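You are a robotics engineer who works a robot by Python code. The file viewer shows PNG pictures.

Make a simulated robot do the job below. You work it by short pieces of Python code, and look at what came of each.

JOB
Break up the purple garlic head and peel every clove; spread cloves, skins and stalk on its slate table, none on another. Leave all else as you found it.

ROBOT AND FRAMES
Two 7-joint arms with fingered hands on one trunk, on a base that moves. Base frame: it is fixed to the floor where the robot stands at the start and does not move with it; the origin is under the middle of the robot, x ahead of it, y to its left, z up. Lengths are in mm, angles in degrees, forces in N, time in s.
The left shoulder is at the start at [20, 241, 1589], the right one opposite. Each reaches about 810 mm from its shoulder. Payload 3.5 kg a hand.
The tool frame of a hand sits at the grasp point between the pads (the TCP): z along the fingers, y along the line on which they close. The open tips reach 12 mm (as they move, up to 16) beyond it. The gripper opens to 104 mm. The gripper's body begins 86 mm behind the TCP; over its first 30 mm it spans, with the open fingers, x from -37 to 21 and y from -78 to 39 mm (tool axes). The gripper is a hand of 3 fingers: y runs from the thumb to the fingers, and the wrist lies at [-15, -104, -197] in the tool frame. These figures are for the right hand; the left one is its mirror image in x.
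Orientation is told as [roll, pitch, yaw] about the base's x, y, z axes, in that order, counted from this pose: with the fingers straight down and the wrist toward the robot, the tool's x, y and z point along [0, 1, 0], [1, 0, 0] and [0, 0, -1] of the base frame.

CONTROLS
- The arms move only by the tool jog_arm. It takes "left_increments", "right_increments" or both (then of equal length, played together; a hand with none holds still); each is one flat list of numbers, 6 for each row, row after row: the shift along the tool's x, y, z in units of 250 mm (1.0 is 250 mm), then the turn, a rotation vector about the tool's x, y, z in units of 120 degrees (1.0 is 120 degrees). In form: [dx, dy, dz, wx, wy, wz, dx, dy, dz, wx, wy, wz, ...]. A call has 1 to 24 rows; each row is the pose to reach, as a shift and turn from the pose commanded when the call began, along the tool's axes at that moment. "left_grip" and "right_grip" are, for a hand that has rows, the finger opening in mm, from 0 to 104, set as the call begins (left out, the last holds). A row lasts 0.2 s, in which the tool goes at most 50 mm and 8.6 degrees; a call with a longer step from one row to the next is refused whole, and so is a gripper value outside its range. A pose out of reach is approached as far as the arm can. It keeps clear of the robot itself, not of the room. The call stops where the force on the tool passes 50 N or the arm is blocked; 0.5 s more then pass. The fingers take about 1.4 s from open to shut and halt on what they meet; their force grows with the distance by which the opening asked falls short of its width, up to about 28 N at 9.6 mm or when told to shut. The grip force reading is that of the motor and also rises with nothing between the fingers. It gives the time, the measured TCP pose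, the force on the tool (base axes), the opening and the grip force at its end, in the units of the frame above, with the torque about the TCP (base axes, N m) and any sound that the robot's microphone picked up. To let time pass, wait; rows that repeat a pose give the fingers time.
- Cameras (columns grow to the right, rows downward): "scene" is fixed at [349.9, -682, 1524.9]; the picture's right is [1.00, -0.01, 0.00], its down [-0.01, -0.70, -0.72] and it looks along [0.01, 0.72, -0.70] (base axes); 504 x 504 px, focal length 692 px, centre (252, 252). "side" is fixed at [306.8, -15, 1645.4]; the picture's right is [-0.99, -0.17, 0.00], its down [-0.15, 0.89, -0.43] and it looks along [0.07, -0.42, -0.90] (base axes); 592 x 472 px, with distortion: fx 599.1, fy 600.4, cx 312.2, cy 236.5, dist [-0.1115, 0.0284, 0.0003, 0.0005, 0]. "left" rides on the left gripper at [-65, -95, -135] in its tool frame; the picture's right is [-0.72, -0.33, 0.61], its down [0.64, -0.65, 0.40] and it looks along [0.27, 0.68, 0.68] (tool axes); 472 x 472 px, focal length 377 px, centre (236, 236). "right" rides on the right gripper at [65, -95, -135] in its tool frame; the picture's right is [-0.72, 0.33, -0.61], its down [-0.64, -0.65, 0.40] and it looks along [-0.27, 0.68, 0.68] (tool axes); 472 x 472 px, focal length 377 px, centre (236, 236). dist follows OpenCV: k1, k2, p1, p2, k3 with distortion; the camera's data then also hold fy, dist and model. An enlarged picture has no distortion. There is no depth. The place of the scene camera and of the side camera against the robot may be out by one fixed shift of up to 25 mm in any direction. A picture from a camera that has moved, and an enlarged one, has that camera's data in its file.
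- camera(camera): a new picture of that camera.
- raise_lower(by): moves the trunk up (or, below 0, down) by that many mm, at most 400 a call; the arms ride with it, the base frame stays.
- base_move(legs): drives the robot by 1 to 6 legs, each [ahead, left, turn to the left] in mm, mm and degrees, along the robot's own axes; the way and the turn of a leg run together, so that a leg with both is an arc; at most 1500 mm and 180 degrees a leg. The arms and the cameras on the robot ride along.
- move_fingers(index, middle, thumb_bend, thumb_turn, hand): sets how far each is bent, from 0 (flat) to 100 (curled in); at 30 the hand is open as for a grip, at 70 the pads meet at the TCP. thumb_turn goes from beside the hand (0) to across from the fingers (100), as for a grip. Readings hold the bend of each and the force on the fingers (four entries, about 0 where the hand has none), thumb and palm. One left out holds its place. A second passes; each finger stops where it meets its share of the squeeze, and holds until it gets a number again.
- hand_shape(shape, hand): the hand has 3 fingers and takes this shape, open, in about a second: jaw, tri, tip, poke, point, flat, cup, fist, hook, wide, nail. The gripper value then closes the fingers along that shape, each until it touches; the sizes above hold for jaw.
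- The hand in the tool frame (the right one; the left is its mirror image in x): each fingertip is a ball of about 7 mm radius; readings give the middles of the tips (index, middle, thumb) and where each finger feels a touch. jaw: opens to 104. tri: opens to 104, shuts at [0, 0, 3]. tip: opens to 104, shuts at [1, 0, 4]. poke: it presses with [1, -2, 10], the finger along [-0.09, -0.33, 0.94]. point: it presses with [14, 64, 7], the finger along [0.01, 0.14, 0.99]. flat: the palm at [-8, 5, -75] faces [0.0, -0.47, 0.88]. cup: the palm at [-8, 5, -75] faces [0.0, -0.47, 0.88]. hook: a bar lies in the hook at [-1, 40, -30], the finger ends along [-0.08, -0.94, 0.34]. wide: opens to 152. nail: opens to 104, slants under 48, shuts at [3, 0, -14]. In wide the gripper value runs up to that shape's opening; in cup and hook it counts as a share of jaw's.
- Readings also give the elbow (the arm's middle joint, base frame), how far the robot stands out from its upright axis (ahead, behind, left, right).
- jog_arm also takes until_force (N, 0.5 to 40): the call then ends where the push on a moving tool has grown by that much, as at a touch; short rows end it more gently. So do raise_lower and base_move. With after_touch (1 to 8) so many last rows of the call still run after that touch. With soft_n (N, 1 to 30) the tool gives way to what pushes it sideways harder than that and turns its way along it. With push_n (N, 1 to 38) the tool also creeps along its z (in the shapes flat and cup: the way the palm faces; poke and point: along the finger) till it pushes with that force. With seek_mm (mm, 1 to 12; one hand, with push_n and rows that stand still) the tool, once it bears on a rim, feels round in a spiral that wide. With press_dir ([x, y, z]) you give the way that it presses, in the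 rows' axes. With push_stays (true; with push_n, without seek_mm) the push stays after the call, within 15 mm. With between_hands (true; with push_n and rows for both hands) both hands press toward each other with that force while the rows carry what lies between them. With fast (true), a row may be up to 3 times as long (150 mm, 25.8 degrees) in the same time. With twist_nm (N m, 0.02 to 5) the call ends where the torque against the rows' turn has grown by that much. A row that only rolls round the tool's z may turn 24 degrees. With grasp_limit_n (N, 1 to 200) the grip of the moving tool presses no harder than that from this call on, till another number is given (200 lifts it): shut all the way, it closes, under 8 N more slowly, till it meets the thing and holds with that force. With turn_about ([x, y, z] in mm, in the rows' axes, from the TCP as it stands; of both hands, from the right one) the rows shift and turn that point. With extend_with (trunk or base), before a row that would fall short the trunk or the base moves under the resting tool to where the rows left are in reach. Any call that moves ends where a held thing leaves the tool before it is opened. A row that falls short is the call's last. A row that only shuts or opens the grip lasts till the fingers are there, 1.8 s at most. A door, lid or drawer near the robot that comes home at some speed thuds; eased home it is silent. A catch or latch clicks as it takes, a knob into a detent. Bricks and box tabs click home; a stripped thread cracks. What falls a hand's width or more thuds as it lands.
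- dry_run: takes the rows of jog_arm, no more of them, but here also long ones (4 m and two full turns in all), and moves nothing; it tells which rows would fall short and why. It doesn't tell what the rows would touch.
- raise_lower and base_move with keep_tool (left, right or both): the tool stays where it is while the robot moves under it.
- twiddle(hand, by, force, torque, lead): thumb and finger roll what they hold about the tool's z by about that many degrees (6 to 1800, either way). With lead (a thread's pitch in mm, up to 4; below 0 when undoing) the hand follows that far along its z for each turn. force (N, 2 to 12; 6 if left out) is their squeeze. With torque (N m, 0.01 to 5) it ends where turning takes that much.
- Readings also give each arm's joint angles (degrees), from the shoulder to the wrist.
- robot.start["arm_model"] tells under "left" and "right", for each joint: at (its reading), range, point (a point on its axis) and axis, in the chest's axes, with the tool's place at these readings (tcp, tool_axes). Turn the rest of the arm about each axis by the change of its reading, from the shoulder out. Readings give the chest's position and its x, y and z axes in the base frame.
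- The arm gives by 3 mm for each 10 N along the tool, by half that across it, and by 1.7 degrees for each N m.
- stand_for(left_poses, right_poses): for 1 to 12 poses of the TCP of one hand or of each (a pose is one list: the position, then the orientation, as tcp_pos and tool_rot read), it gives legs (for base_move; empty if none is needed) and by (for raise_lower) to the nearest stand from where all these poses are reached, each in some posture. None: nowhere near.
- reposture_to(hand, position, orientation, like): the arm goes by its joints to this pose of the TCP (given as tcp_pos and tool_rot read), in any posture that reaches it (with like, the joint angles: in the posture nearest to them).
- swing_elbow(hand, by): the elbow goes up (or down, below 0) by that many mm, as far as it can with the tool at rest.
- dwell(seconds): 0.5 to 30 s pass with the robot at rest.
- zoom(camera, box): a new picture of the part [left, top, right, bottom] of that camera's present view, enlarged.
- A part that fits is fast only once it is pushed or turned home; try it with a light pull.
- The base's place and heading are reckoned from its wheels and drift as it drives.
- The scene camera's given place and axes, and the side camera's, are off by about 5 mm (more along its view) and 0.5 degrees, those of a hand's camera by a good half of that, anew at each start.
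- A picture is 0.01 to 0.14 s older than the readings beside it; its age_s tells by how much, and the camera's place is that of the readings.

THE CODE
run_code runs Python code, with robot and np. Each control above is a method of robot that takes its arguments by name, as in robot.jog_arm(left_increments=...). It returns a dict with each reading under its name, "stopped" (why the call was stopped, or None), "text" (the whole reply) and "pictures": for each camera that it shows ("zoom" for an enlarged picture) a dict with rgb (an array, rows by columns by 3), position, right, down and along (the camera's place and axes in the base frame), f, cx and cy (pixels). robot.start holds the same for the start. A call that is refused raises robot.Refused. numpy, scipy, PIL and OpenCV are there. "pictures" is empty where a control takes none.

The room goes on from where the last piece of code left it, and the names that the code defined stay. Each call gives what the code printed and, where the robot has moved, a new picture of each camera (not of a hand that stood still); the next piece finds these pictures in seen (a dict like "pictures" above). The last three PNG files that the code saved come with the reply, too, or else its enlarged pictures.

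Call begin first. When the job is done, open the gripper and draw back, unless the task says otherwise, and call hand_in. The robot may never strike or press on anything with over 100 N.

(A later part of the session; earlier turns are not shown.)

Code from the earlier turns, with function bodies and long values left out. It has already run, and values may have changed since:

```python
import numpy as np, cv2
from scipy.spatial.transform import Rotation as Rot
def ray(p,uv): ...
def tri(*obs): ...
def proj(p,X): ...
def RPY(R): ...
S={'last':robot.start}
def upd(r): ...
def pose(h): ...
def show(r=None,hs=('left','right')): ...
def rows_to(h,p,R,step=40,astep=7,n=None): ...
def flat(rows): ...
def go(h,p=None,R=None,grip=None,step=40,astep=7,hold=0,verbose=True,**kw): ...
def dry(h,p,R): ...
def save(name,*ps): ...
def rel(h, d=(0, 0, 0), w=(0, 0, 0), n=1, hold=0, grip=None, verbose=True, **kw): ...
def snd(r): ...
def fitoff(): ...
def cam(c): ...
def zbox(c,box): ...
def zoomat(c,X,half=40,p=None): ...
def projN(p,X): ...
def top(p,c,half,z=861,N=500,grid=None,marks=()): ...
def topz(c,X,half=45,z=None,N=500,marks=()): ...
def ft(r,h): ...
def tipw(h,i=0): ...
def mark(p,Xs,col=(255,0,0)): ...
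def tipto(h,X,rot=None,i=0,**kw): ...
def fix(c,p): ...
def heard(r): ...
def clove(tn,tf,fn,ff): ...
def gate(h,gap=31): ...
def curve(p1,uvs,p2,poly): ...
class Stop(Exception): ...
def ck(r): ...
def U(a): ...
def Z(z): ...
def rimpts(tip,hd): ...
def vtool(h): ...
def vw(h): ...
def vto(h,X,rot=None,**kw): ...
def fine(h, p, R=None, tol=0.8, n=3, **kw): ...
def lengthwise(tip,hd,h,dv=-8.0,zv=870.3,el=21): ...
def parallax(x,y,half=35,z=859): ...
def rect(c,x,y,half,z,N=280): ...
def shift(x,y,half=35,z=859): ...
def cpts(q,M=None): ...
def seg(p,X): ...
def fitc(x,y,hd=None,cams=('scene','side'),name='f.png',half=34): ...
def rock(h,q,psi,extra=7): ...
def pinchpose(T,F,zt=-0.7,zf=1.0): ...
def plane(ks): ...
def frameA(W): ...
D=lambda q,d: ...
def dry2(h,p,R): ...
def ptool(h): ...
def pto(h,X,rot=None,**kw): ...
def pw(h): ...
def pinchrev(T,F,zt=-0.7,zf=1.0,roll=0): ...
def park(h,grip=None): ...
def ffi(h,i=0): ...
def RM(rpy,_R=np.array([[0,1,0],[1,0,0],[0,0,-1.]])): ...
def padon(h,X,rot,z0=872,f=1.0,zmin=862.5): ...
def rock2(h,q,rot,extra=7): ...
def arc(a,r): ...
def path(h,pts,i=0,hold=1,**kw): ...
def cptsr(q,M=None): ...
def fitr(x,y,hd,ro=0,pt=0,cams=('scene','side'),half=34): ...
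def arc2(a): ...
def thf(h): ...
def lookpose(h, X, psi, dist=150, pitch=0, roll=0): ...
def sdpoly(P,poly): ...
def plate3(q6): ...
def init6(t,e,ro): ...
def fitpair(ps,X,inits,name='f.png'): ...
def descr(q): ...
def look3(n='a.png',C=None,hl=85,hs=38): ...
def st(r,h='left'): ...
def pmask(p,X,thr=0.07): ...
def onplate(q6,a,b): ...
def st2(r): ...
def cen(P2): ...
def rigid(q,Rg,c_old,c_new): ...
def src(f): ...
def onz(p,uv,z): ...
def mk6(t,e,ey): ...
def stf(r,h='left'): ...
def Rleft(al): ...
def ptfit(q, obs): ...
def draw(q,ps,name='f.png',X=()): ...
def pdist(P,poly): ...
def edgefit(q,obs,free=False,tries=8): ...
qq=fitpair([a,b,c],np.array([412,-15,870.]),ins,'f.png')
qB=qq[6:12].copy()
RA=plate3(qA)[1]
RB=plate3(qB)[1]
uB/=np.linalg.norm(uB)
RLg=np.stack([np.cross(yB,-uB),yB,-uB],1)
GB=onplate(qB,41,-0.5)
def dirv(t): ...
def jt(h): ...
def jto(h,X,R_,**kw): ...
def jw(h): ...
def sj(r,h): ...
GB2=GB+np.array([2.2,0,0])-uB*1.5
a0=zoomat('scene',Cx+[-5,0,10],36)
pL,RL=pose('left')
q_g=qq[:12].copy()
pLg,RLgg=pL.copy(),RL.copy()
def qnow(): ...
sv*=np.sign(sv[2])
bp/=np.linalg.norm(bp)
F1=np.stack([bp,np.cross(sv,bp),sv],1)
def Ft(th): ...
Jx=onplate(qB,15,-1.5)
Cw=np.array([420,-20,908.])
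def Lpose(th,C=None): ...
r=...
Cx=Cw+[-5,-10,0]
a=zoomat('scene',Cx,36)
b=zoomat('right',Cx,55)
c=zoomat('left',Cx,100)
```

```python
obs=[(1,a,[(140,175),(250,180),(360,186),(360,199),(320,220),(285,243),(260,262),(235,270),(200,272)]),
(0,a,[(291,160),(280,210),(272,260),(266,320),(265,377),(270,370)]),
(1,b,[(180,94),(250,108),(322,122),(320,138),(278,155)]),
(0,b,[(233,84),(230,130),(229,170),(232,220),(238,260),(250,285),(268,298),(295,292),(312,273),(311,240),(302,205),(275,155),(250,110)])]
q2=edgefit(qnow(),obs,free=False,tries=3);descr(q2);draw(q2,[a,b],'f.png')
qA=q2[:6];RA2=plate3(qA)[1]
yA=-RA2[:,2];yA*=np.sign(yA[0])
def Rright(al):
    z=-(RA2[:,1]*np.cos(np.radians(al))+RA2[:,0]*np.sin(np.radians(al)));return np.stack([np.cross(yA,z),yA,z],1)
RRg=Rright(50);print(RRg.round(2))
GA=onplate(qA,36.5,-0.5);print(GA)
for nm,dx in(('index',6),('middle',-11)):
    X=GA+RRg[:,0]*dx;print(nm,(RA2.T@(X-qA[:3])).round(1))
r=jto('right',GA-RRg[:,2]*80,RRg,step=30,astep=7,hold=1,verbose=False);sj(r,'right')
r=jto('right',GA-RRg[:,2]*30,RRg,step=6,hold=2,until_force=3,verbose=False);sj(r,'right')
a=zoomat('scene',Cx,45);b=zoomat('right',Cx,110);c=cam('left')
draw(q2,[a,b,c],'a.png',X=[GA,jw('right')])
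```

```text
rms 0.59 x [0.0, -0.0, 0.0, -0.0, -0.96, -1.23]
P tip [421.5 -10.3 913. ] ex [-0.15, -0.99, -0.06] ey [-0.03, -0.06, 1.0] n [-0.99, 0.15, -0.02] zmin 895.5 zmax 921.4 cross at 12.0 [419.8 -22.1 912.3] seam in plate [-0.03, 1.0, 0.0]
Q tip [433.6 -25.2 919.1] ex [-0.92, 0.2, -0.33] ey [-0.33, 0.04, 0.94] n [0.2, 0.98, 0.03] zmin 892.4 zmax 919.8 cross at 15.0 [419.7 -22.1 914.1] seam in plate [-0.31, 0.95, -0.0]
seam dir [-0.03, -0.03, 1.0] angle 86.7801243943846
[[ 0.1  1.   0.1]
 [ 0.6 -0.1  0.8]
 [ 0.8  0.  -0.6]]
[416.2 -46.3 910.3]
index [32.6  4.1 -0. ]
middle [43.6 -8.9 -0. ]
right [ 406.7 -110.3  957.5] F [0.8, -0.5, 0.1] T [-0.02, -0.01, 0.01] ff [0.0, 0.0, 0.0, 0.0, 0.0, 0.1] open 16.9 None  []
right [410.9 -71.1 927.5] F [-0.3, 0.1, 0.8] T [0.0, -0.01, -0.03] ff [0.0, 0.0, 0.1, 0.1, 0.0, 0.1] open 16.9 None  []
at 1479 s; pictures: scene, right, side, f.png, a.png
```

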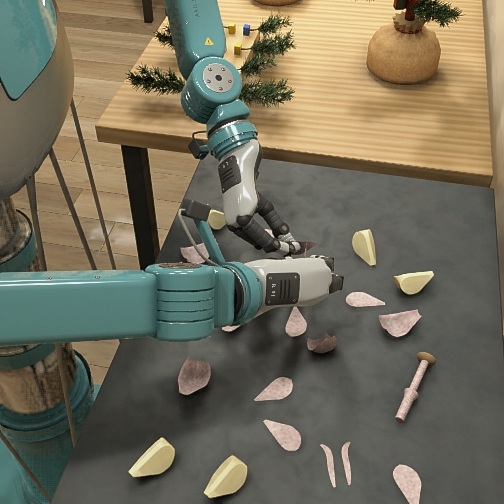

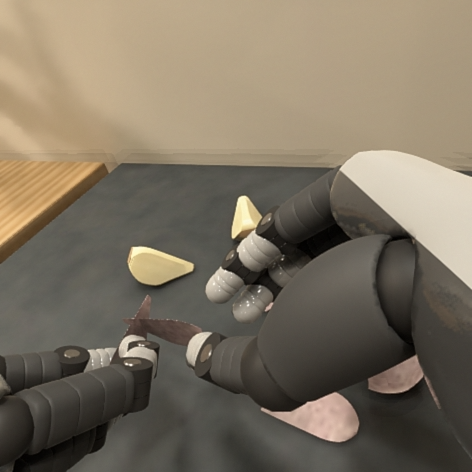

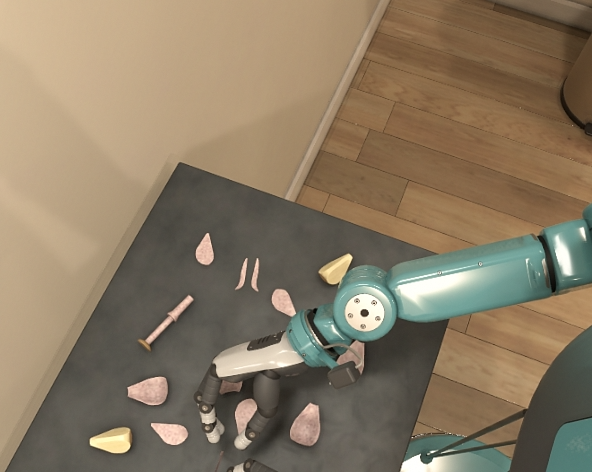

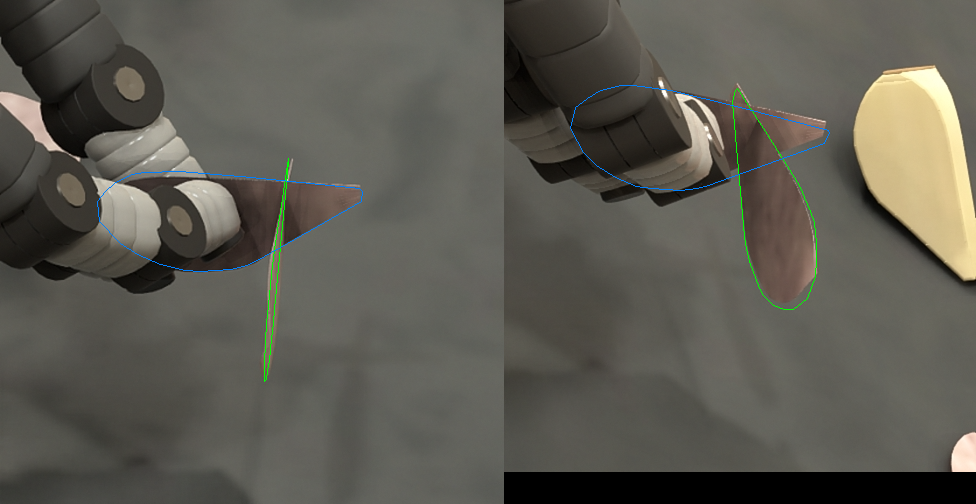

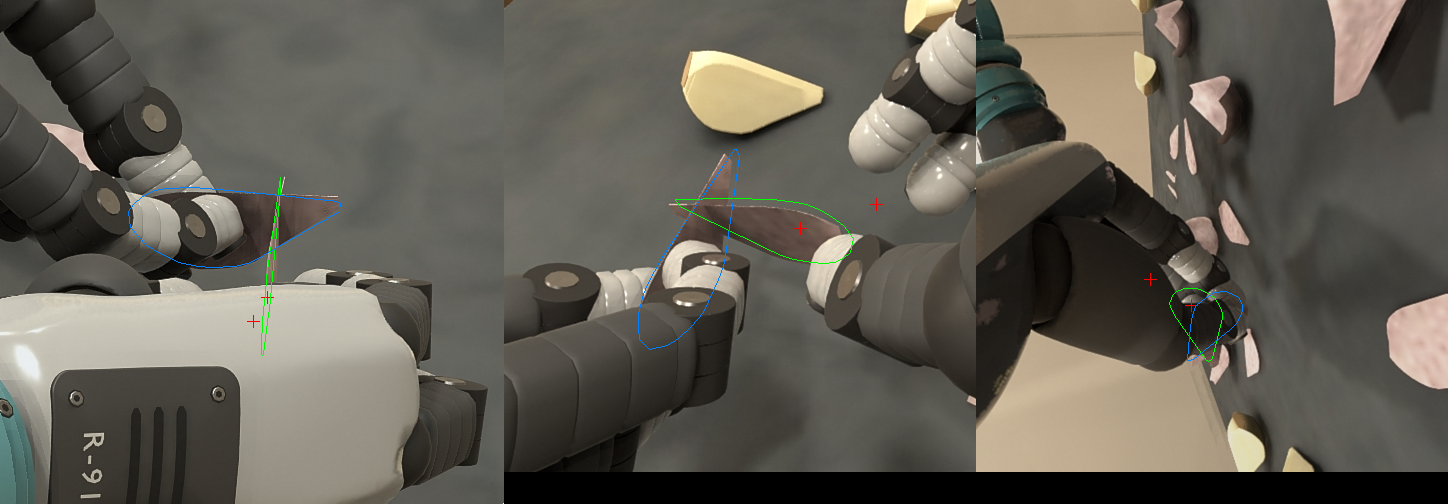

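```python
GA2=GA+np.array([0.5,1.0,-0.5])
r=jto('right',GA2,RRg,step=2.5,hold=2,until_force=2.5,verbose=False);sj(r,'right');sj(r,'left')
if not r['stopped']:
    r=jto('right',GA2,RRg,step=2.5,hold=2,verbose=False);sj(r,'right')
print(r.get('right_touch'),r.get('left_touch'))
a=zoomat('scene',Cx,45);b=zoomat('right',Cx,90);c=zoomat('side',Cx,60)
save('a.png',a,b,c)
```

```text
right [417.7 -45.8 909.8] F [0.0, -2.3, -1.7] T [-0.03, -0.03, 0.04] ff [0.0, 0.1, 0.0, 0.1, 0.1, 0.1] open 16.3 None stopped in row 15 (right hand): the force on the t []
left [401.7 -12.2 901.2] F [-1.0, 0.7, 0.6] T [-0.07, -0.01, -0.02] ff [8.2, 5.6, 0.0, 0.0, 14.0, 0.0] open 0.0 None stopped in row 15 (right hand): the force on the t []
[None, None, [4.9, -19.0, 5.3]] [[-5.3, -2.0, 4.1], [9.9, -2.1, 3.2], [-0.6, -2.0, 2.7]]
at 1483 s; pictures: scene, right, side, a.png
```

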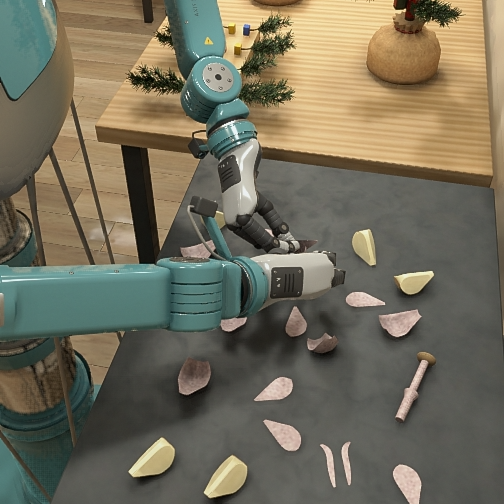

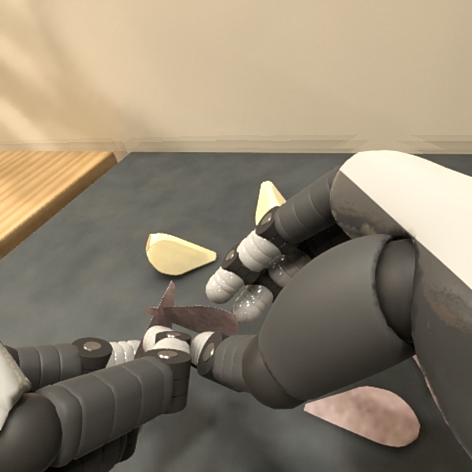

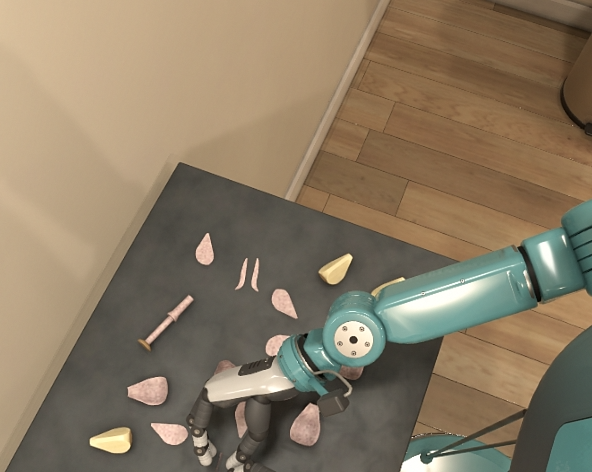

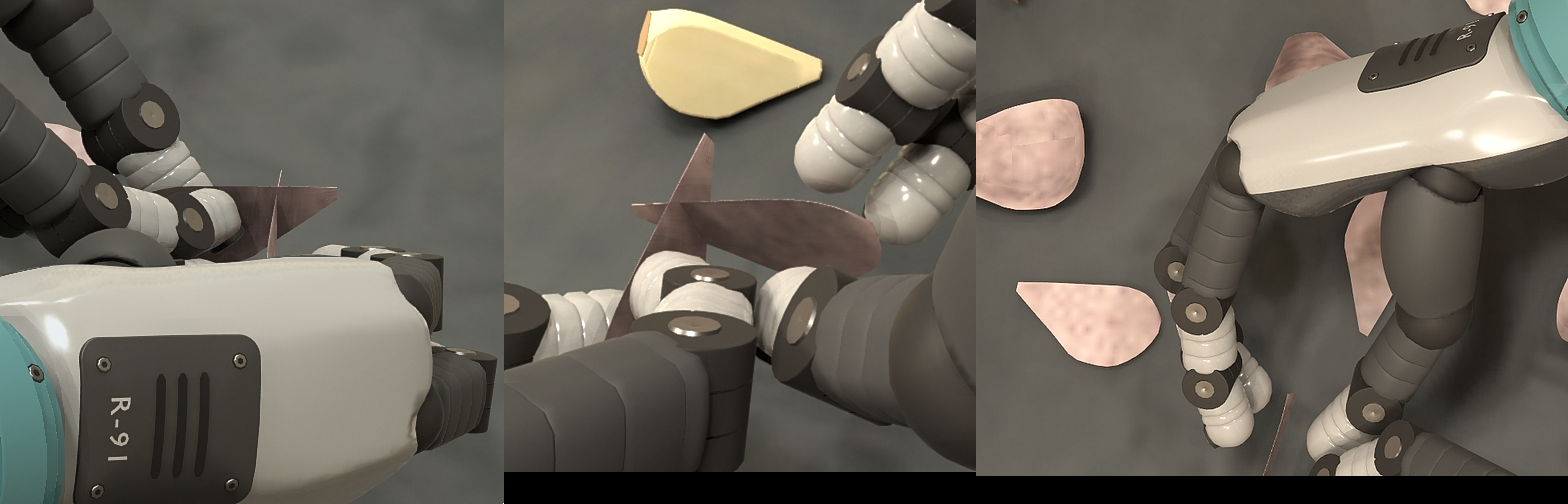

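```python
r=rel('right',(0,0,0),n=1,hold=5,grip=6,verbose=False);sj(r,'right')
r=rel('right',(0.3,1.2,0.8),n=2,hold=1,verbose=False);sj(r,'right')
b0=zoomat('right',Cx,70);c0=zoomat('side',Cx,40)
r=rel('right',(0,0,0),n=1,hold=8,grip=0,grasp_limit_n=4,verbose=False);sj(r,'right');sj(r,'left');print(r['right_fingertips'],r.get('right_touch'))
b=zoomat('right',Cx,70);c=zoomat('side',Cx,40)
save('a.png',b0,c0);save('b.png',b,c)
```

```text
right [417.4 -44.8 911.3] F [0.3, -0.8, 0.3] T [0.04, 0.0, 0.0] ff [0.4, 0.1, 0.1, 0.1, 0.0, 0.0] open 3.1 None  []
right [417.  -44.2 911.3] F [0.3, 0.3, -0.3] T [-0.01, 0.0, 0.03] ff [0.1, 0.0, 0.0, 0.0, 0.1, 0.1] open 6.2 None stopped in row 1 (right hand): the held thing left []
right [416.3 -44.7 910.9] F [1.9, -1.3, -0.4] T [-0.05, 0.02, 0.03] ff [1.8, 3.0, 0.1, 0.0, 3.9, 0.0] open 0.0 None  []
left [402.5 -12.6 901.5] F [-1.0, 0.7, 0.1] T [-0.01, 0.01, -0.03] ff [8.3, 4.6, 0.0, 0.1, 13.5, 0.1] open 0.0 None  []
[[5.4, 4.6, 3.6], [-11.3, 4.4, 4.8], [-0.3, -7.1, 2.9]] [[5.8, -0.1, 4.1], [-10.9, -0.3, 5.5], [0.3, -0.8, 3.2]]
at 1488 s; pictures: scene, right, side, a.png, b.png
```

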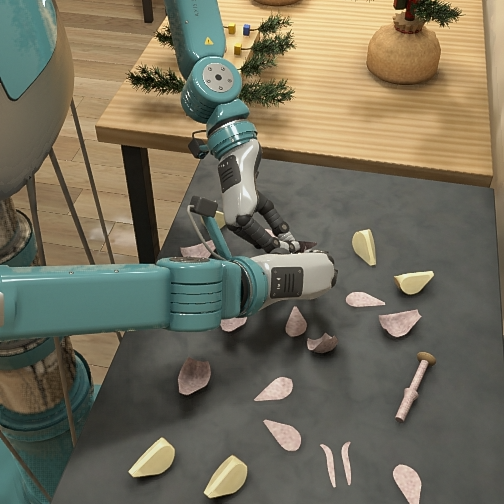

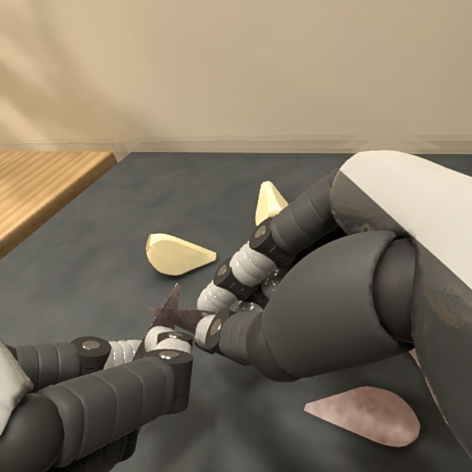

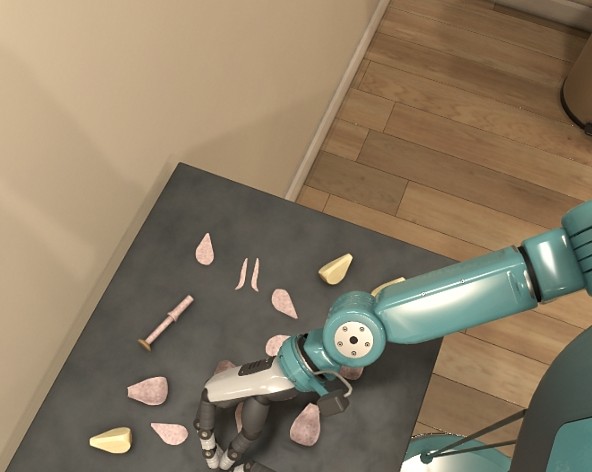

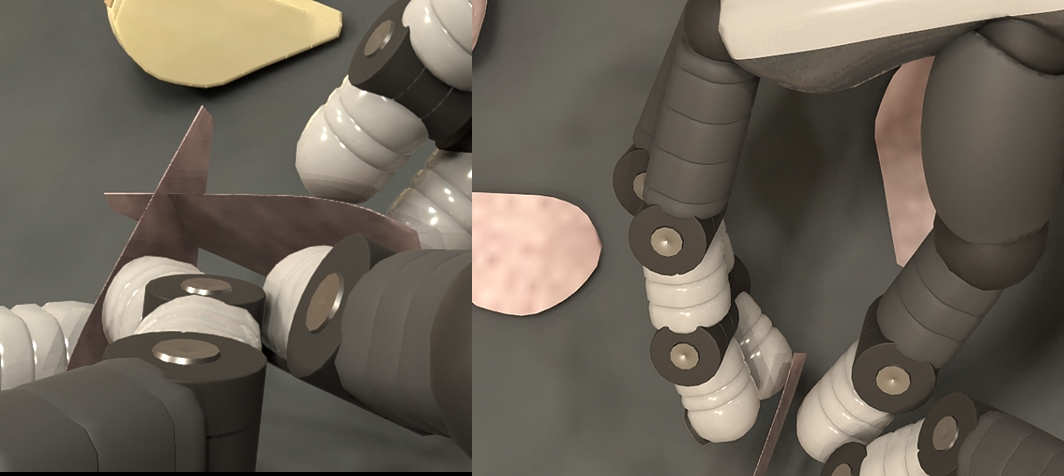

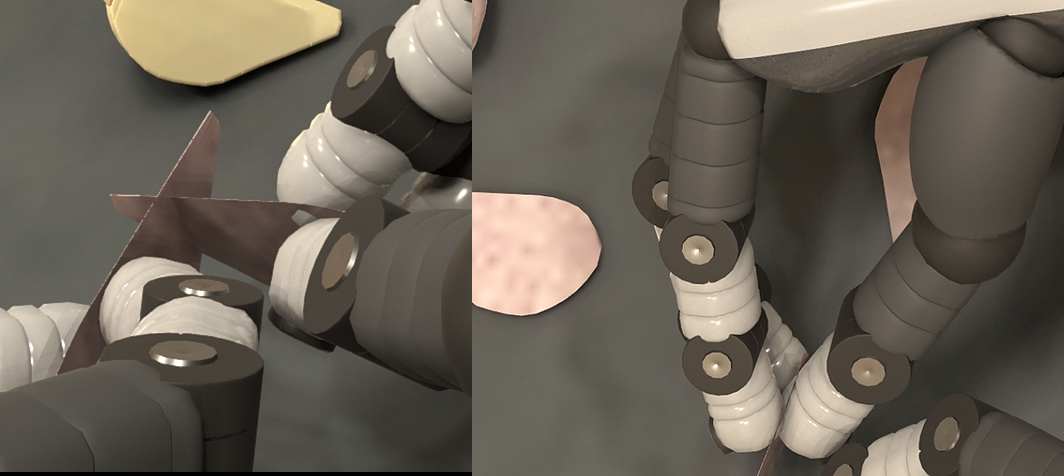

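```python
def both(dl=(0,0,0),dr=(0,0,0),wl=(0,0,0),wr=(0,0,0),n=1,hold=0,about=None,**kw):
    a_={}
    for h,d,w in(('left',dl,wl),('right',dr,wr)):
        p_,R_=pose(h);rows=[]
        for i in range(n):
            s_=(i+1)/n;wv=np.radians(np.array(w,float))*s_;dd=np.array(d,float)*s_
            if about is not None: dd=dd+(Rot.from_rotvec(wv).as_matrix()-np.eye(3))@(p_-about)
            rows.append(list(np.r_[R_.T@dd/250,R_.T@np.degrees(wv)/120]))
        a_[h+'_increments']=flat(rows+[rows[-1]]*hold)
    return upd(robot.jog_arm(**a_,**kw))
def s2(r):
    sj(r,'left');sj(r,'right');print('   dist %.1f'%np.linalg.norm(jw('left')-jw('right')))
for g in(10,20):
    r=both(hold=4,left_grip=0,right_grip=0,grasp_limit_n=g);s2(r)
print(r['left_fingertips'],r['right_fingertips'])
b0=zoomat('right',Cx,60)
uA=np.array([-0.15,-0.99,0])
r=rel('right',uA*4,n=4,hold=3,verbose=False);s2(r)
b1=zoomat('right',Cx,60)
r=rel('right',uA*4,n=4,hold=3,verbose=False);s2(r)
b2=zoomat('right',Cx,60)
save('a.png',b0,b1,b2)
```

```text
left [402.1 -12.5 901.6] F [-0.4, -0.4, 1.1] T [-0.02, 0.07, 0.01] ff [6.0, 2.4, 0.0, 0.0, 9.1, 0.0] open 0.0 None  []
right [416.5 -44.1 911.3] F [0.8, 0.4, -0.6] T [0.02, -0.02, 0.02] ff [4.2, 5.3, 0.1, 0.0, 9.5, 0.0] open 0.0 None  []
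   dist 36.1
left [400.5 -13.7 903.4] F [-3.1, 2.9, -1.9] T [0.02, 0.0, -0.08] ff [15.8, 9.2, 0.0, 0.0, 12.3, 0.0] open 0.0 None  []
right [420.  -45.6 912.3] F [3.0, -2.6, 0.8] T [-0.06, -0.01, 0.09] ff [11.6, 10.1, 0.1, 0.0, 18.2, 0.1] open 0.0 None  []
   dist 38.4
[[-7.1, -2.6, 2.1], [13.1, 7.3, 5.1], [3.3, -1.8, 1.0]] [[5.4, 5.9, 4.2], [-13.9, 4.4, 4.1], [-0.5, -3.9, 2.0]]
left [400.3 -13.8 904.9] F [-2.6, 1.1, -1.3] T [0.02, 0.02, -0.08] ff [16.9, 11.4, 0.1, 0.1, 20.7, 0.1] open 0.0 None  []
right [419.7 -49.  914.2] F [3.4, -0.2, 0.7] T [0.02, -0.03, -0.02] ff [14.5, 6.5, 0.1, 0.1, 18.4, 0.0] open 0.0 None  []
   dist 41.2
left [399.5 -15.6 904.1] F [-2.0, -1.1, -0.9] T [0.05, -0.04, -0.12] ff [0.0, 12.4, 0.0, 0.0, 18.4, 0.1] open 0.0 None  []
right [418.6 -50.5 913.8] F [2.4, 0.4, 2.4] T [0.0, -0.02, 0.0] ff [14.5, 7.0, 0.1, 0.0, 19.0, 0.1] open 0.0 None  []
   dist 40.9
at 1494 s; pictures: scene, right, side, a.png
```

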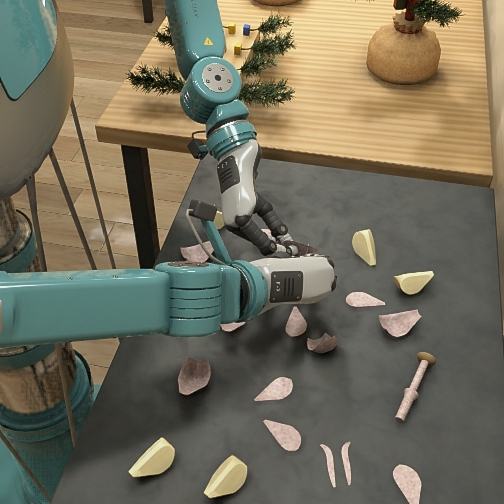

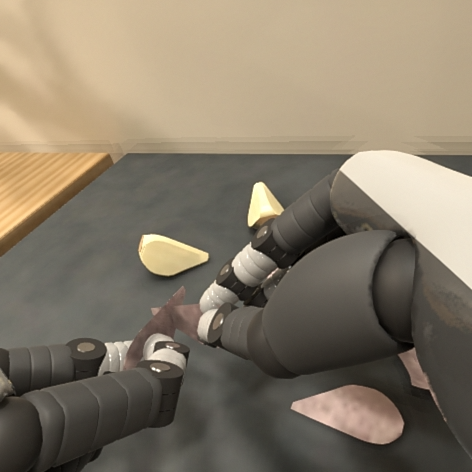

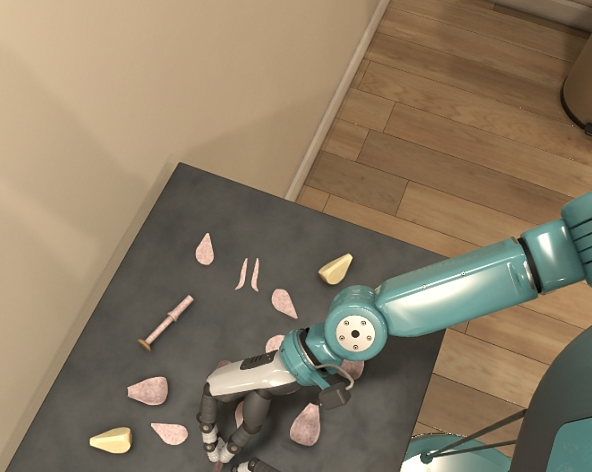

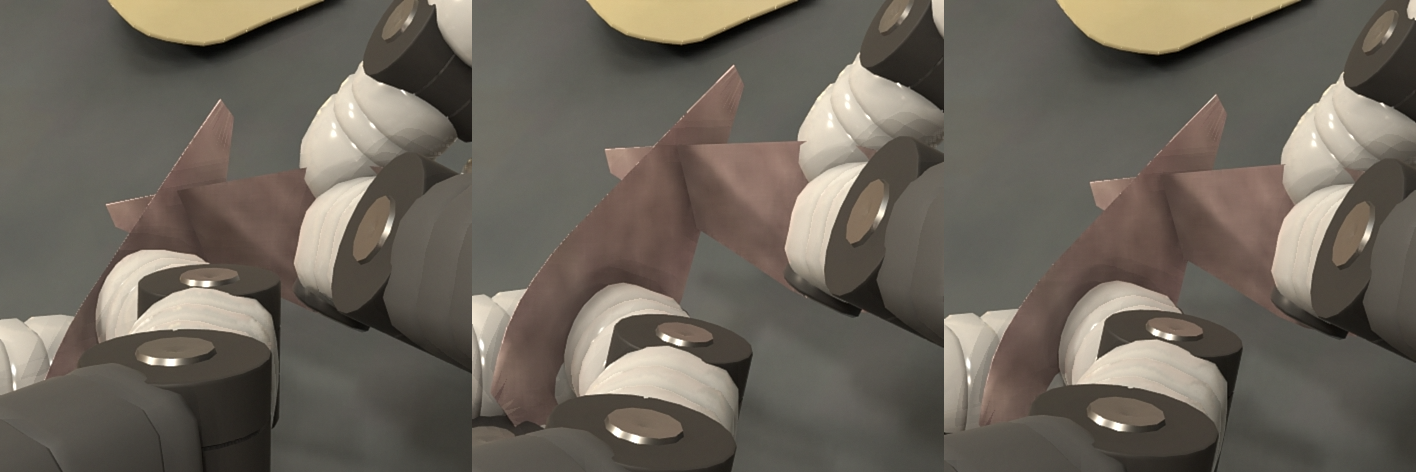

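```python
r=rel('right',(0,0,0),n=1,hold=2,grip=0,grasp_limit_n=12,verbose=False);s2(r)
r=rel('left',(0,0,0),n=1,hold=6,grip=18,verbose=False);s2(r);print(r['right_fingertips'],r.get('right_touch'))
p,R=pose('left')
r=rel('left',-R[:,2]*35,n=7,hold=2,verbose=False);s2(r)
Cx=np.array([415,-25,912.])
a=zoomat('scene',Cx,36);b=zoomat('right',Cx,80);c=zoomat('left',Cx,90)
save('a.png',a,b,c)
```

```text
left [399.2 -15.3 903.7] F [-2.5, -1.3, -0.9] T [0.08, 0.0, -0.14] ff [0.0, 12.6, 0.1, 0.1, 16.5, 0.1] open 0.0 None  []
right [419.2 -51.4 913.8] F [2.6, 2.3, -0.3] T [-0.03, -0.02, -0.03] ff [8.8, 6.1, 0.0, 0.0, 12.1, 0.0] open 0.0 None  []
   dist 42.5
left [396.4 -13.9 900.1] F [-6.9, 2.3, -1.5] T [0.09, -0.02, -0.3] ff [16.3, 13.1, 0.0, 0.1, 0.0, 0.0] open 17.5 None  []
right [420.7 -57.5 912.5] F [6.7, -1.2, 1.2] T [-0.06, -0.02, 0.0] ff [9.3, 7.1, 0.0, 0.1, 9.5, 0.0] open 0.0 None  []
   dist 51.5
[[4.7, 6.9, 4.0], [-11.3, 6.4, 5.0], [-0.6, -3.9, 1.8]] [[5.3, 2.9, 3.2], [-11.0, 2.9, 3.8], [-0.9, 2.8, 4.1]]
left [376.2  -7.  926. ] F [1.1, 0.6, -0.1] T [-0.01, -0.01, -0.04] ff [0.0, 0.0, 0.0, 0.1, 0.0, 0.0] open 17.3 None  []
right [416.  -51.9 911.9] F [0.5, 0.2, 0.4] T [0.0, 0.02, 0.04] ff [7.4, 4.3, 0.0, 0.0, 11.8, 0.1] open 0.0 None  []
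   dist 61.6
at 1500 s; pictures: scene, left, side, a.png
```

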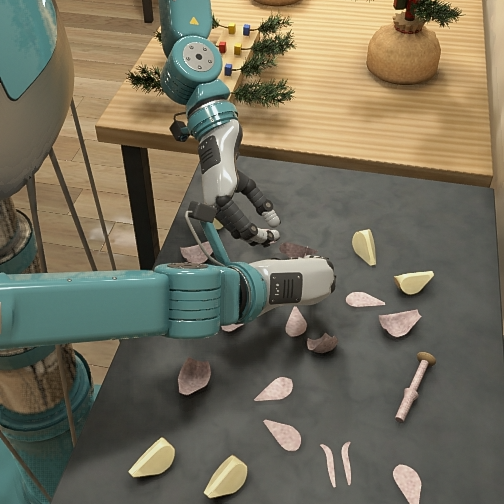

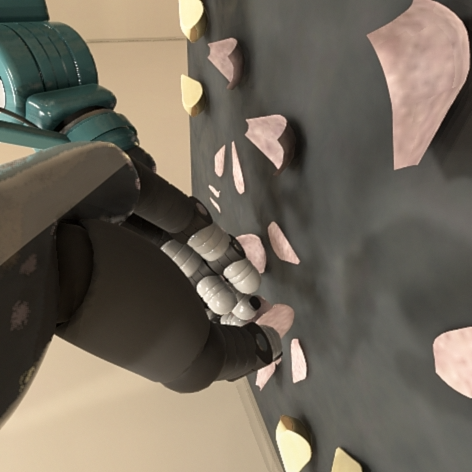

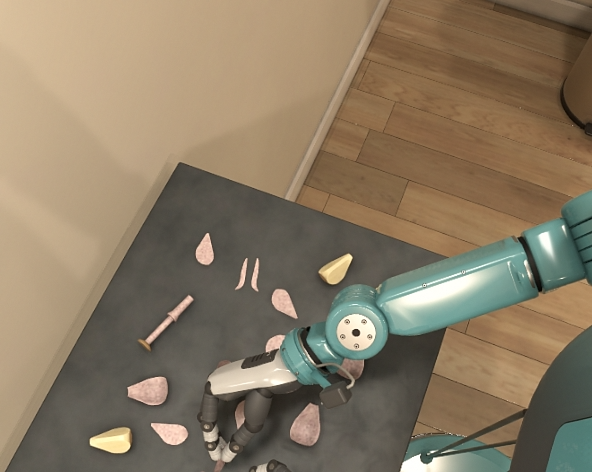

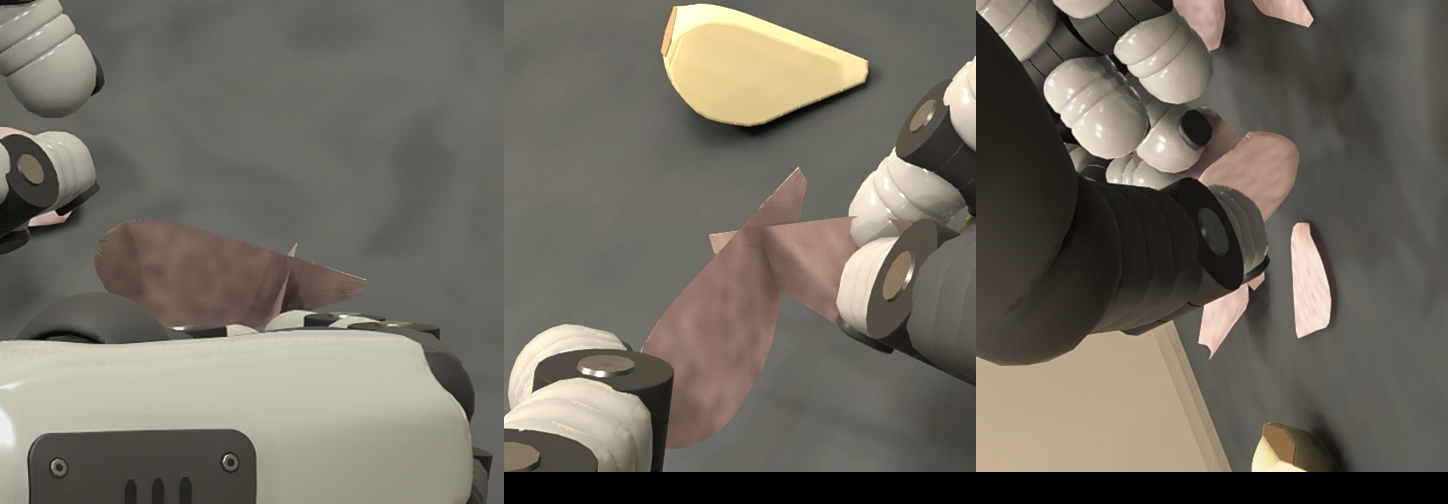

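```python
obs=[(1,a,[(94,255),(100,235),(130,220),(160,220),(200,230),(290,256),(365,281),(364,293),(330,305),(98,275),(115,295)]),
(0,a,[(296,243),(287,258),(278,290),(268,315)]),
(1,b,[(295,167),(302,178),(298,210),(265,198),(240,222),(215,248),(180,285),(150,330),(275,295),(268,340),(245,395),(215,435),(190,447),(168,447)]),
(0,b,[(205,235),(209,252),(240,230),(300,222),(345,216),(275,290),(305,308),(332,323)]),
(1,c,[(270,132),(300,135),(320,148),(322,175),(305,205),(288,220),(230,170),(250,150)])]
q0=rigid(q2,np.eye(3),np.zeros(3),np.array([0,-6,0.]))
q3=edgefit(q0,obs,free=True,tries=6);descr(q3);draw(q3,[a,b,c],'f.png',X=[tipw('right',i) for i in range(3)])
RA3=plate3(q3[:6])[1]
for i in range(3):print((RA3.T@(tipw('right',i)-q3[:3])).round(1))
```

```text
rms 0.42 x [-0.18, 0.34, -0.01, -0.05, -3.1, 4.2, 2.98, 1.0]
P tip [422.2 -18.  908.7] ex [-0.23, -0.97, 0.08] ey [0.23, 0.03, 0.97] n [-0.95, 0.24, 0.22] zmin 895.8 zmax 922.3 cross at 12.1 [419.4 -29.7 909.7] seam in plate [-0.04, 1.0, 0.0]
Q tip [434.3 -32.8 912.7] ex [-0.97, 0.21, -0.1] ey [-0.07, 0.14, 0.99] n [0.22, 0.97, -0.12] zmin 893.9 zmax 919.3 cross at 15.0 [419.7 -29.6 911.2] seam in plate [-0.32, 0.95, -0.0]
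seam dir [0.24, 0.07, 0.97] angle 89.88669871249414
[31.6  5.  -6.5]
[40.6 -9.3 -8.4]
[35.9  0.2  2.8]
at 1500 s; pictures: f.png
```

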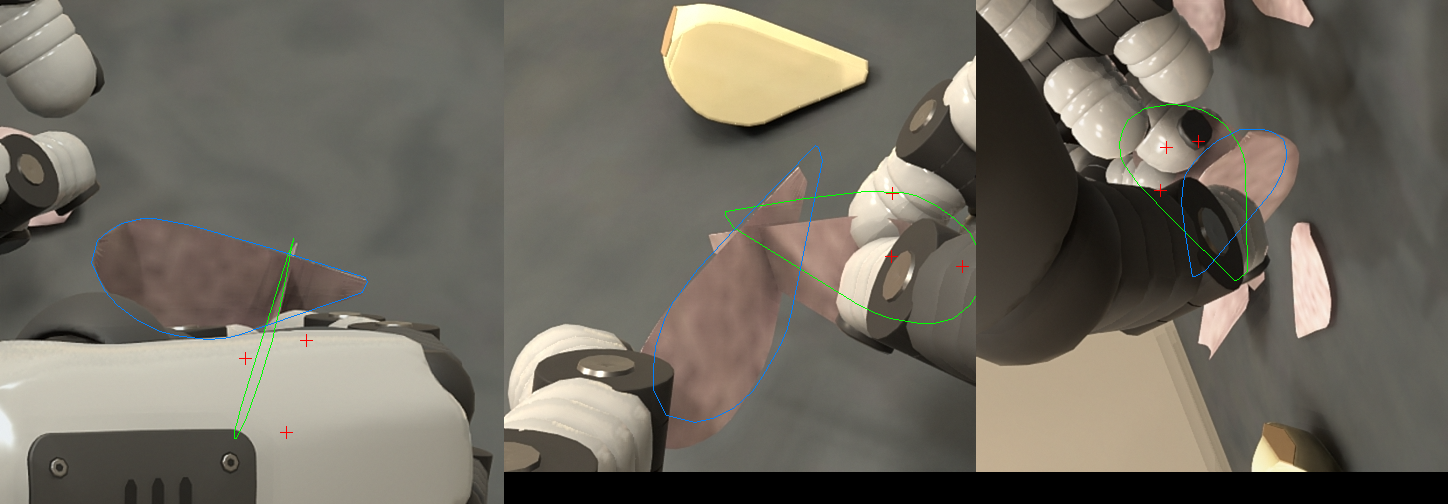

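```python
offL=2.98*c['right']+1.0*c['down'];print(offL)
qB=q3[6:12];RB3=plate3(qB)[1]
sv3=np.cross(RA3[:,2],RB3[:,2]);sv3/=np.linalg.norm(sv3);sv3*=np.sign(sv3[2])
bp3=RB3[:,0]-sv3*(sv3@RB3[:,0]);bp3/=np.linalg.norm(bp3)
z_=-(sv3*np.cos(np.radians(55))+bp3*np.sin(np.radians(55)));y_=-RB3[:,2]
RL2=Rot.from_rotvec(-sv3*np.radians(6)).as_matrix()@np.stack([np.cross(y_,z_),y_,z_],1)
GB3=onplate(qB,35.5,-3.5)+offL*0.8
for nm,dx in(('index',-6),('middle',11)):
    print(nm,(RB3.T@(GB3-offL*0.8+RL2[:,0]*dx-qB[:3])).round(1))
r=jto('left',GB3-RL2[:,2]*38,RL2,grip=11,step=6,astep=4,hold=3,verbose=False);sj(r,'left')
r=jto('left',GB3-RL2[:,2]*22-RL2[:,1]*1.5,RL2,step=3,hold=2,verbose=False);sj(r,'left')
a=zoomat('scene',Cx,36);b=zoomat('right',Cx,80);c=zoomat('left',Cx,90)
save('a.png',mark(a,[GB3]),b,mark(c,[GB3]))
```

```text
[ 0.9  1.4 -2.6]
index [40.3 -7.1  0.4]
middle [26.7  3.1 -0.7]
left [377.6 -12.4 932.1] F [-0.1, -0.3, 0.2] T [-0.02, -0.02, 0.02] ff [0.0, 0.1, 0.0, 0.0, 0.0, 0.0] open 10.8 None  []
left [386.2 -15.5 917.2] F [0.0, 0.3, 0.1] T [0.04, 0.02, 0.0] ff [0.0, 0.0, 0.0, 0.0, 0.0, 0.0] open 10.9 None  []
at 1503 s; pictures: scene, left, side, a.png
```

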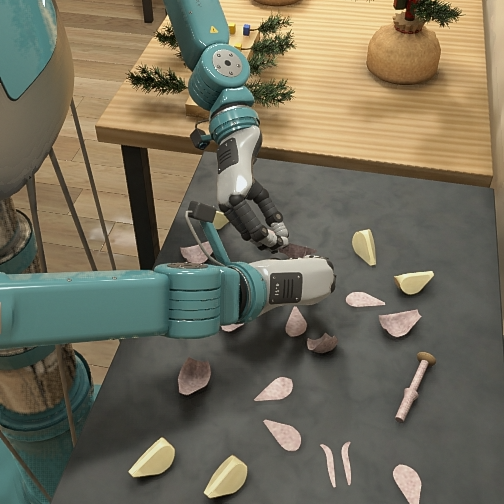

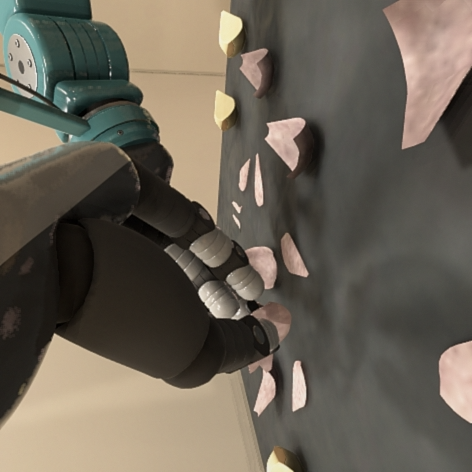

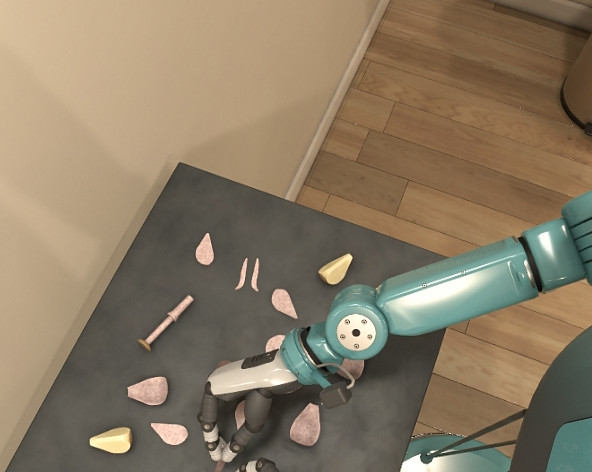

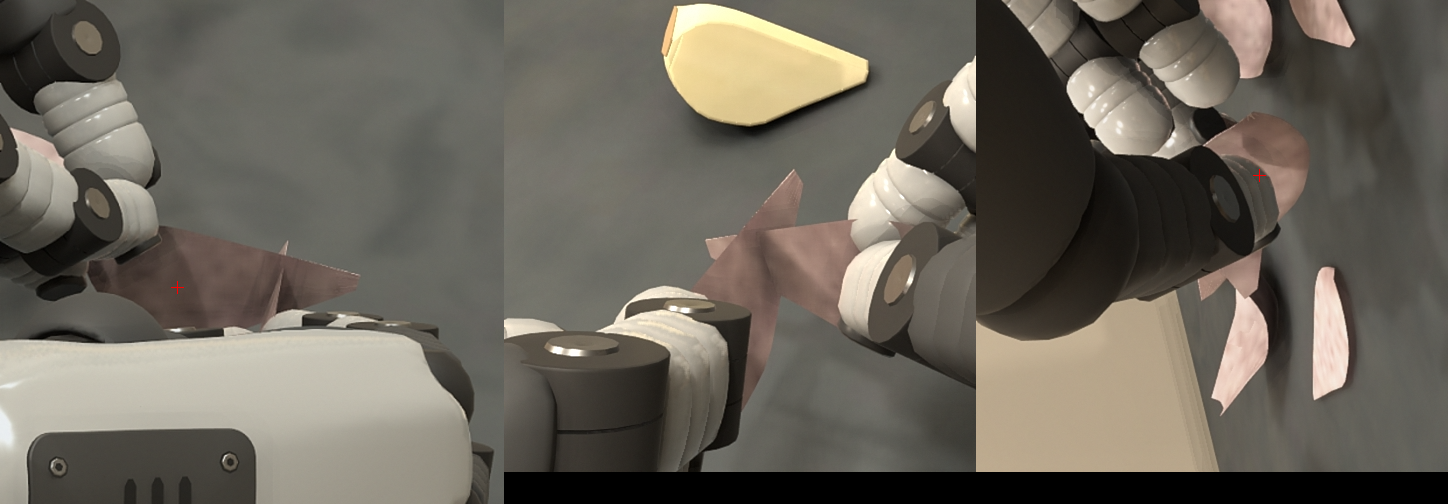

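```python
GB4=GB3+np.array([-0.5,1.0,0.3])-RL2[:,1]*1.5
r=jto('left',GB4,RL2,step=2,hold=2,until_force=4,verbose=False);s2(r)
if not r['stopped']: r=jto('left',GB4,RL2,step=2,hold=2,verbose=False);s2(r)
print(r.get('left_touch'))
a0=zoomat('scene',Cx,36);b0=zoomat('right',Cx,80)
r=rel('left',(0,0,0),n=1,hold=6,grip=0,grasp_limit_n=8,verbose=False);s2(r);print(r['left_fingertips'],r.get('left_touch'))
a=zoomat('scene',Cx,36);b=zoomat('right',Cx,80);c=zoomat('left',Cx,90)
save('a.png',a0,b0);save('b.png',a,b,c)
```

```text
left [402.2 -22.9 905.4] F [0.4, -0.9, 0.0] T [-0.02, -0.01, 0.0] ff [0.0, 0.1, 0.0, 0.0, 0.1, 0.0] open 10.9 None  []
right [416.  -51.9 911.1] F [-0.6, 0.0, 0.3] T [-0.01, -0.01, 0.04] ff [7.0, 4.2, 0.0, 0.0, 11.2, 0.0] open 0.0 None  []
   dist 32.7
left [399.9 -22.7 902.9] F [0.0, 0.1, 0.0] T [0.01, -0.02, 0.02] ff [0.0, 0.1, 0.0, 0.0, 0.1, 0.0] open 10.9 None  []
right [416.  -52.  911.1] F [0.2, 0.1, 0.1] T [-0.01, -0.01, 0.02] ff [6.9, 4.2, 0.0, 0.0, 11.2, 0.0] open 0.0 None  []
   dist 34.4
None
left [401.1 -22.7 902.3] F [0.5, -1.4, 0.0] T [0.02, -0.03, 0.01] ff [5.4, 2.3, 0.0, 0.0, 6.3, 0.0] open 0.0 None  []
right [415.7 -51.7 911.1] F [-0.2, 0.9, -0.7] T [-0.02, -0.01, -0.01] ff [7.0, 3.8, 0.0, 0.0, 11.3, 0.0] open 0.0 None  []
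   dist 33.6
[[-4.7, 4.8, 4.2], [11.1, 4.9, 3.5], [-0.3, -5.6, 3.8]] [[-4.4, 0.2, 3.3], [10.4, -1.2, 2.8], [0.1, -1.0, 3.2]]
at 1509 s; pictures: scene, left, side, a.png, b.png
```

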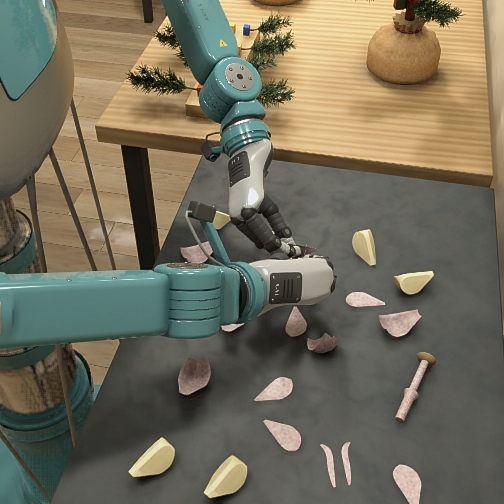

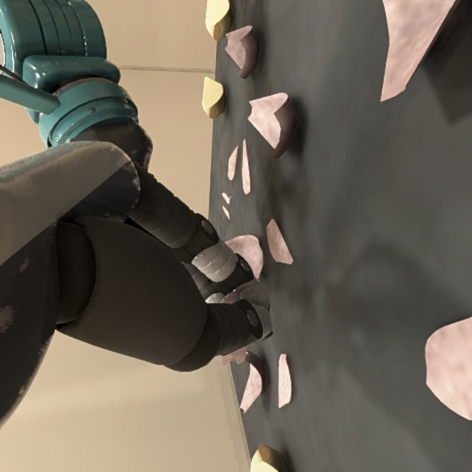

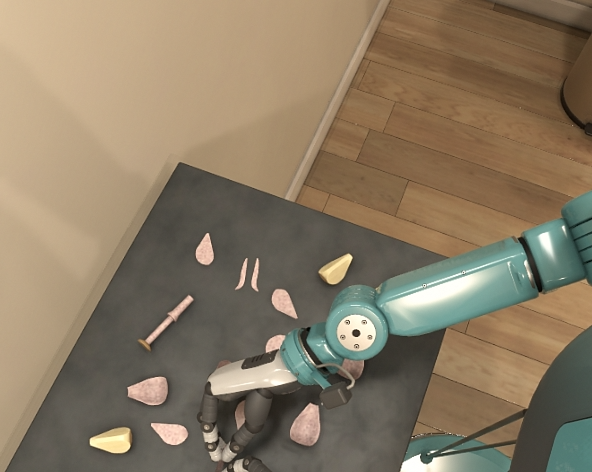

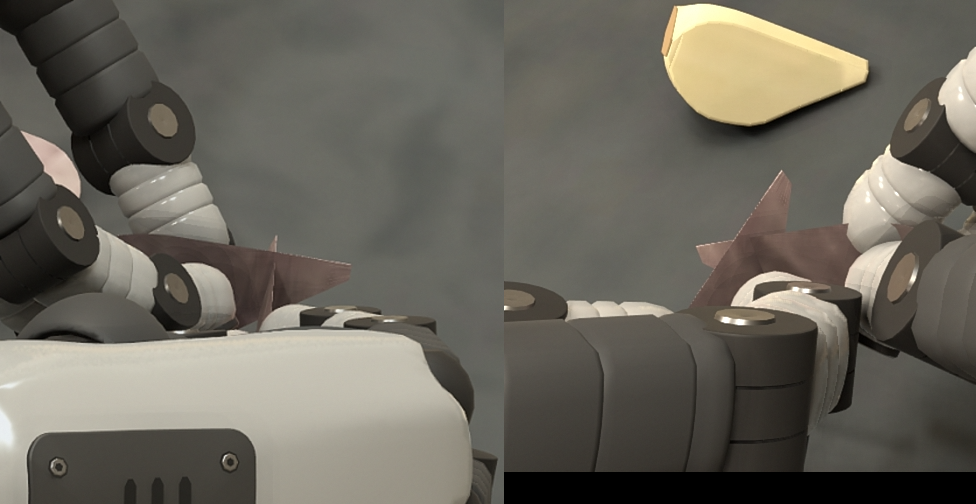

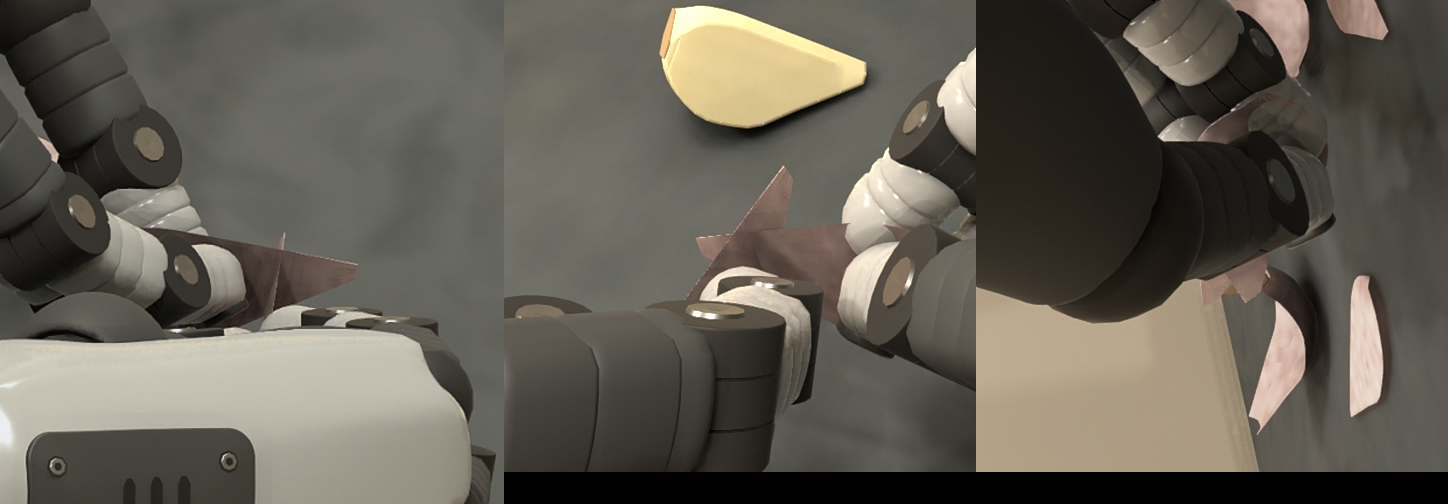

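```python
r=both(hold=3,left_grip=0,right_grip=0,grasp_limit_n=14);s2(r)
ims=[zoomat('right',Cx,55)];ims2=[zoomat('scene',Cx,24)]
for k in range(2):
    r=rel('right',uA*4,n=4,hold=3,verbose=False);s2(r);print(r['left_fingertips'],r['right_fingertips'])
    ims.append(zoomat('right',Cx,55));ims2.append(zoomat('scene',Cx,24))
save('a.png',*ims);save('b.png',*ims2)
```

```text
left [400.  -22.7 901.8] F [-0.2, -1.2, -0.3] T [-0.02, 0.02, 0.02] ff [9.7, 4.2, 0.0, 0.2, 13.0, 0.1] open 0.0 None  []
right [415.9 -52.  911.4] F [0.2, 0.9, 0.2] T [0.03, 0.01, 0.04] ff [7.6, 4.6, 0.0, 0.0, 12.8, 0.0] open 0.0 None  []
   dist 34.7
left [399.9 -24.6 904.2] F [0.2, -3.3, -0.2] T [-0.01, -0.01, 0.01] ff [9.3, 4.7, 0.0, 0.0, 10.9, 0.0] open 0.0 None  []
right [415.  -54.9 911.5] F [-1.5, 4.0, 0.1] T [0.04, 0.02, -0.01] ff [7.6, 3.6, 0.1, 0.1, 12.6, 0.1] open 0.0 None  []
   dist 34.5
[[-6.1, 3.7, 4.3], [11.1, 4.9, 3.5], [0.2, -4.2, 2.0]] [[5.9, 5.6, 4.2], [-10.8, 4.2, 4.3], [0.6, -5.4, 2.3]]
left [401.4 -25.7 904.7] F [0.9, -4.6, 0.0] T [0.03, -0.03, -0.02] ff [9.9, 5.9, 0.0, 0.0, 10.7, 0.1] open 0.0 None  []
right [413.9 -58.2 912.2] F [-0.8, 5.5, 0.4] T [0.04, -0.01, -0.04] ff [7.3, 3.4, 0.1, 0.0, 12.7, 0.0] open 0.0 None  []
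   dist 35.6
[[-5.3, 4.4, 3.6], [12.3, 6.1, 3.7], [1.1, -4.9, 3.0]] [[5.9, 5.6, 4.2], [-10.8, 4.2, 4.3], [0.1, -6.4, 3.3]]
at 1513 s; pictures: scene, right, side, a.png, b.png
```

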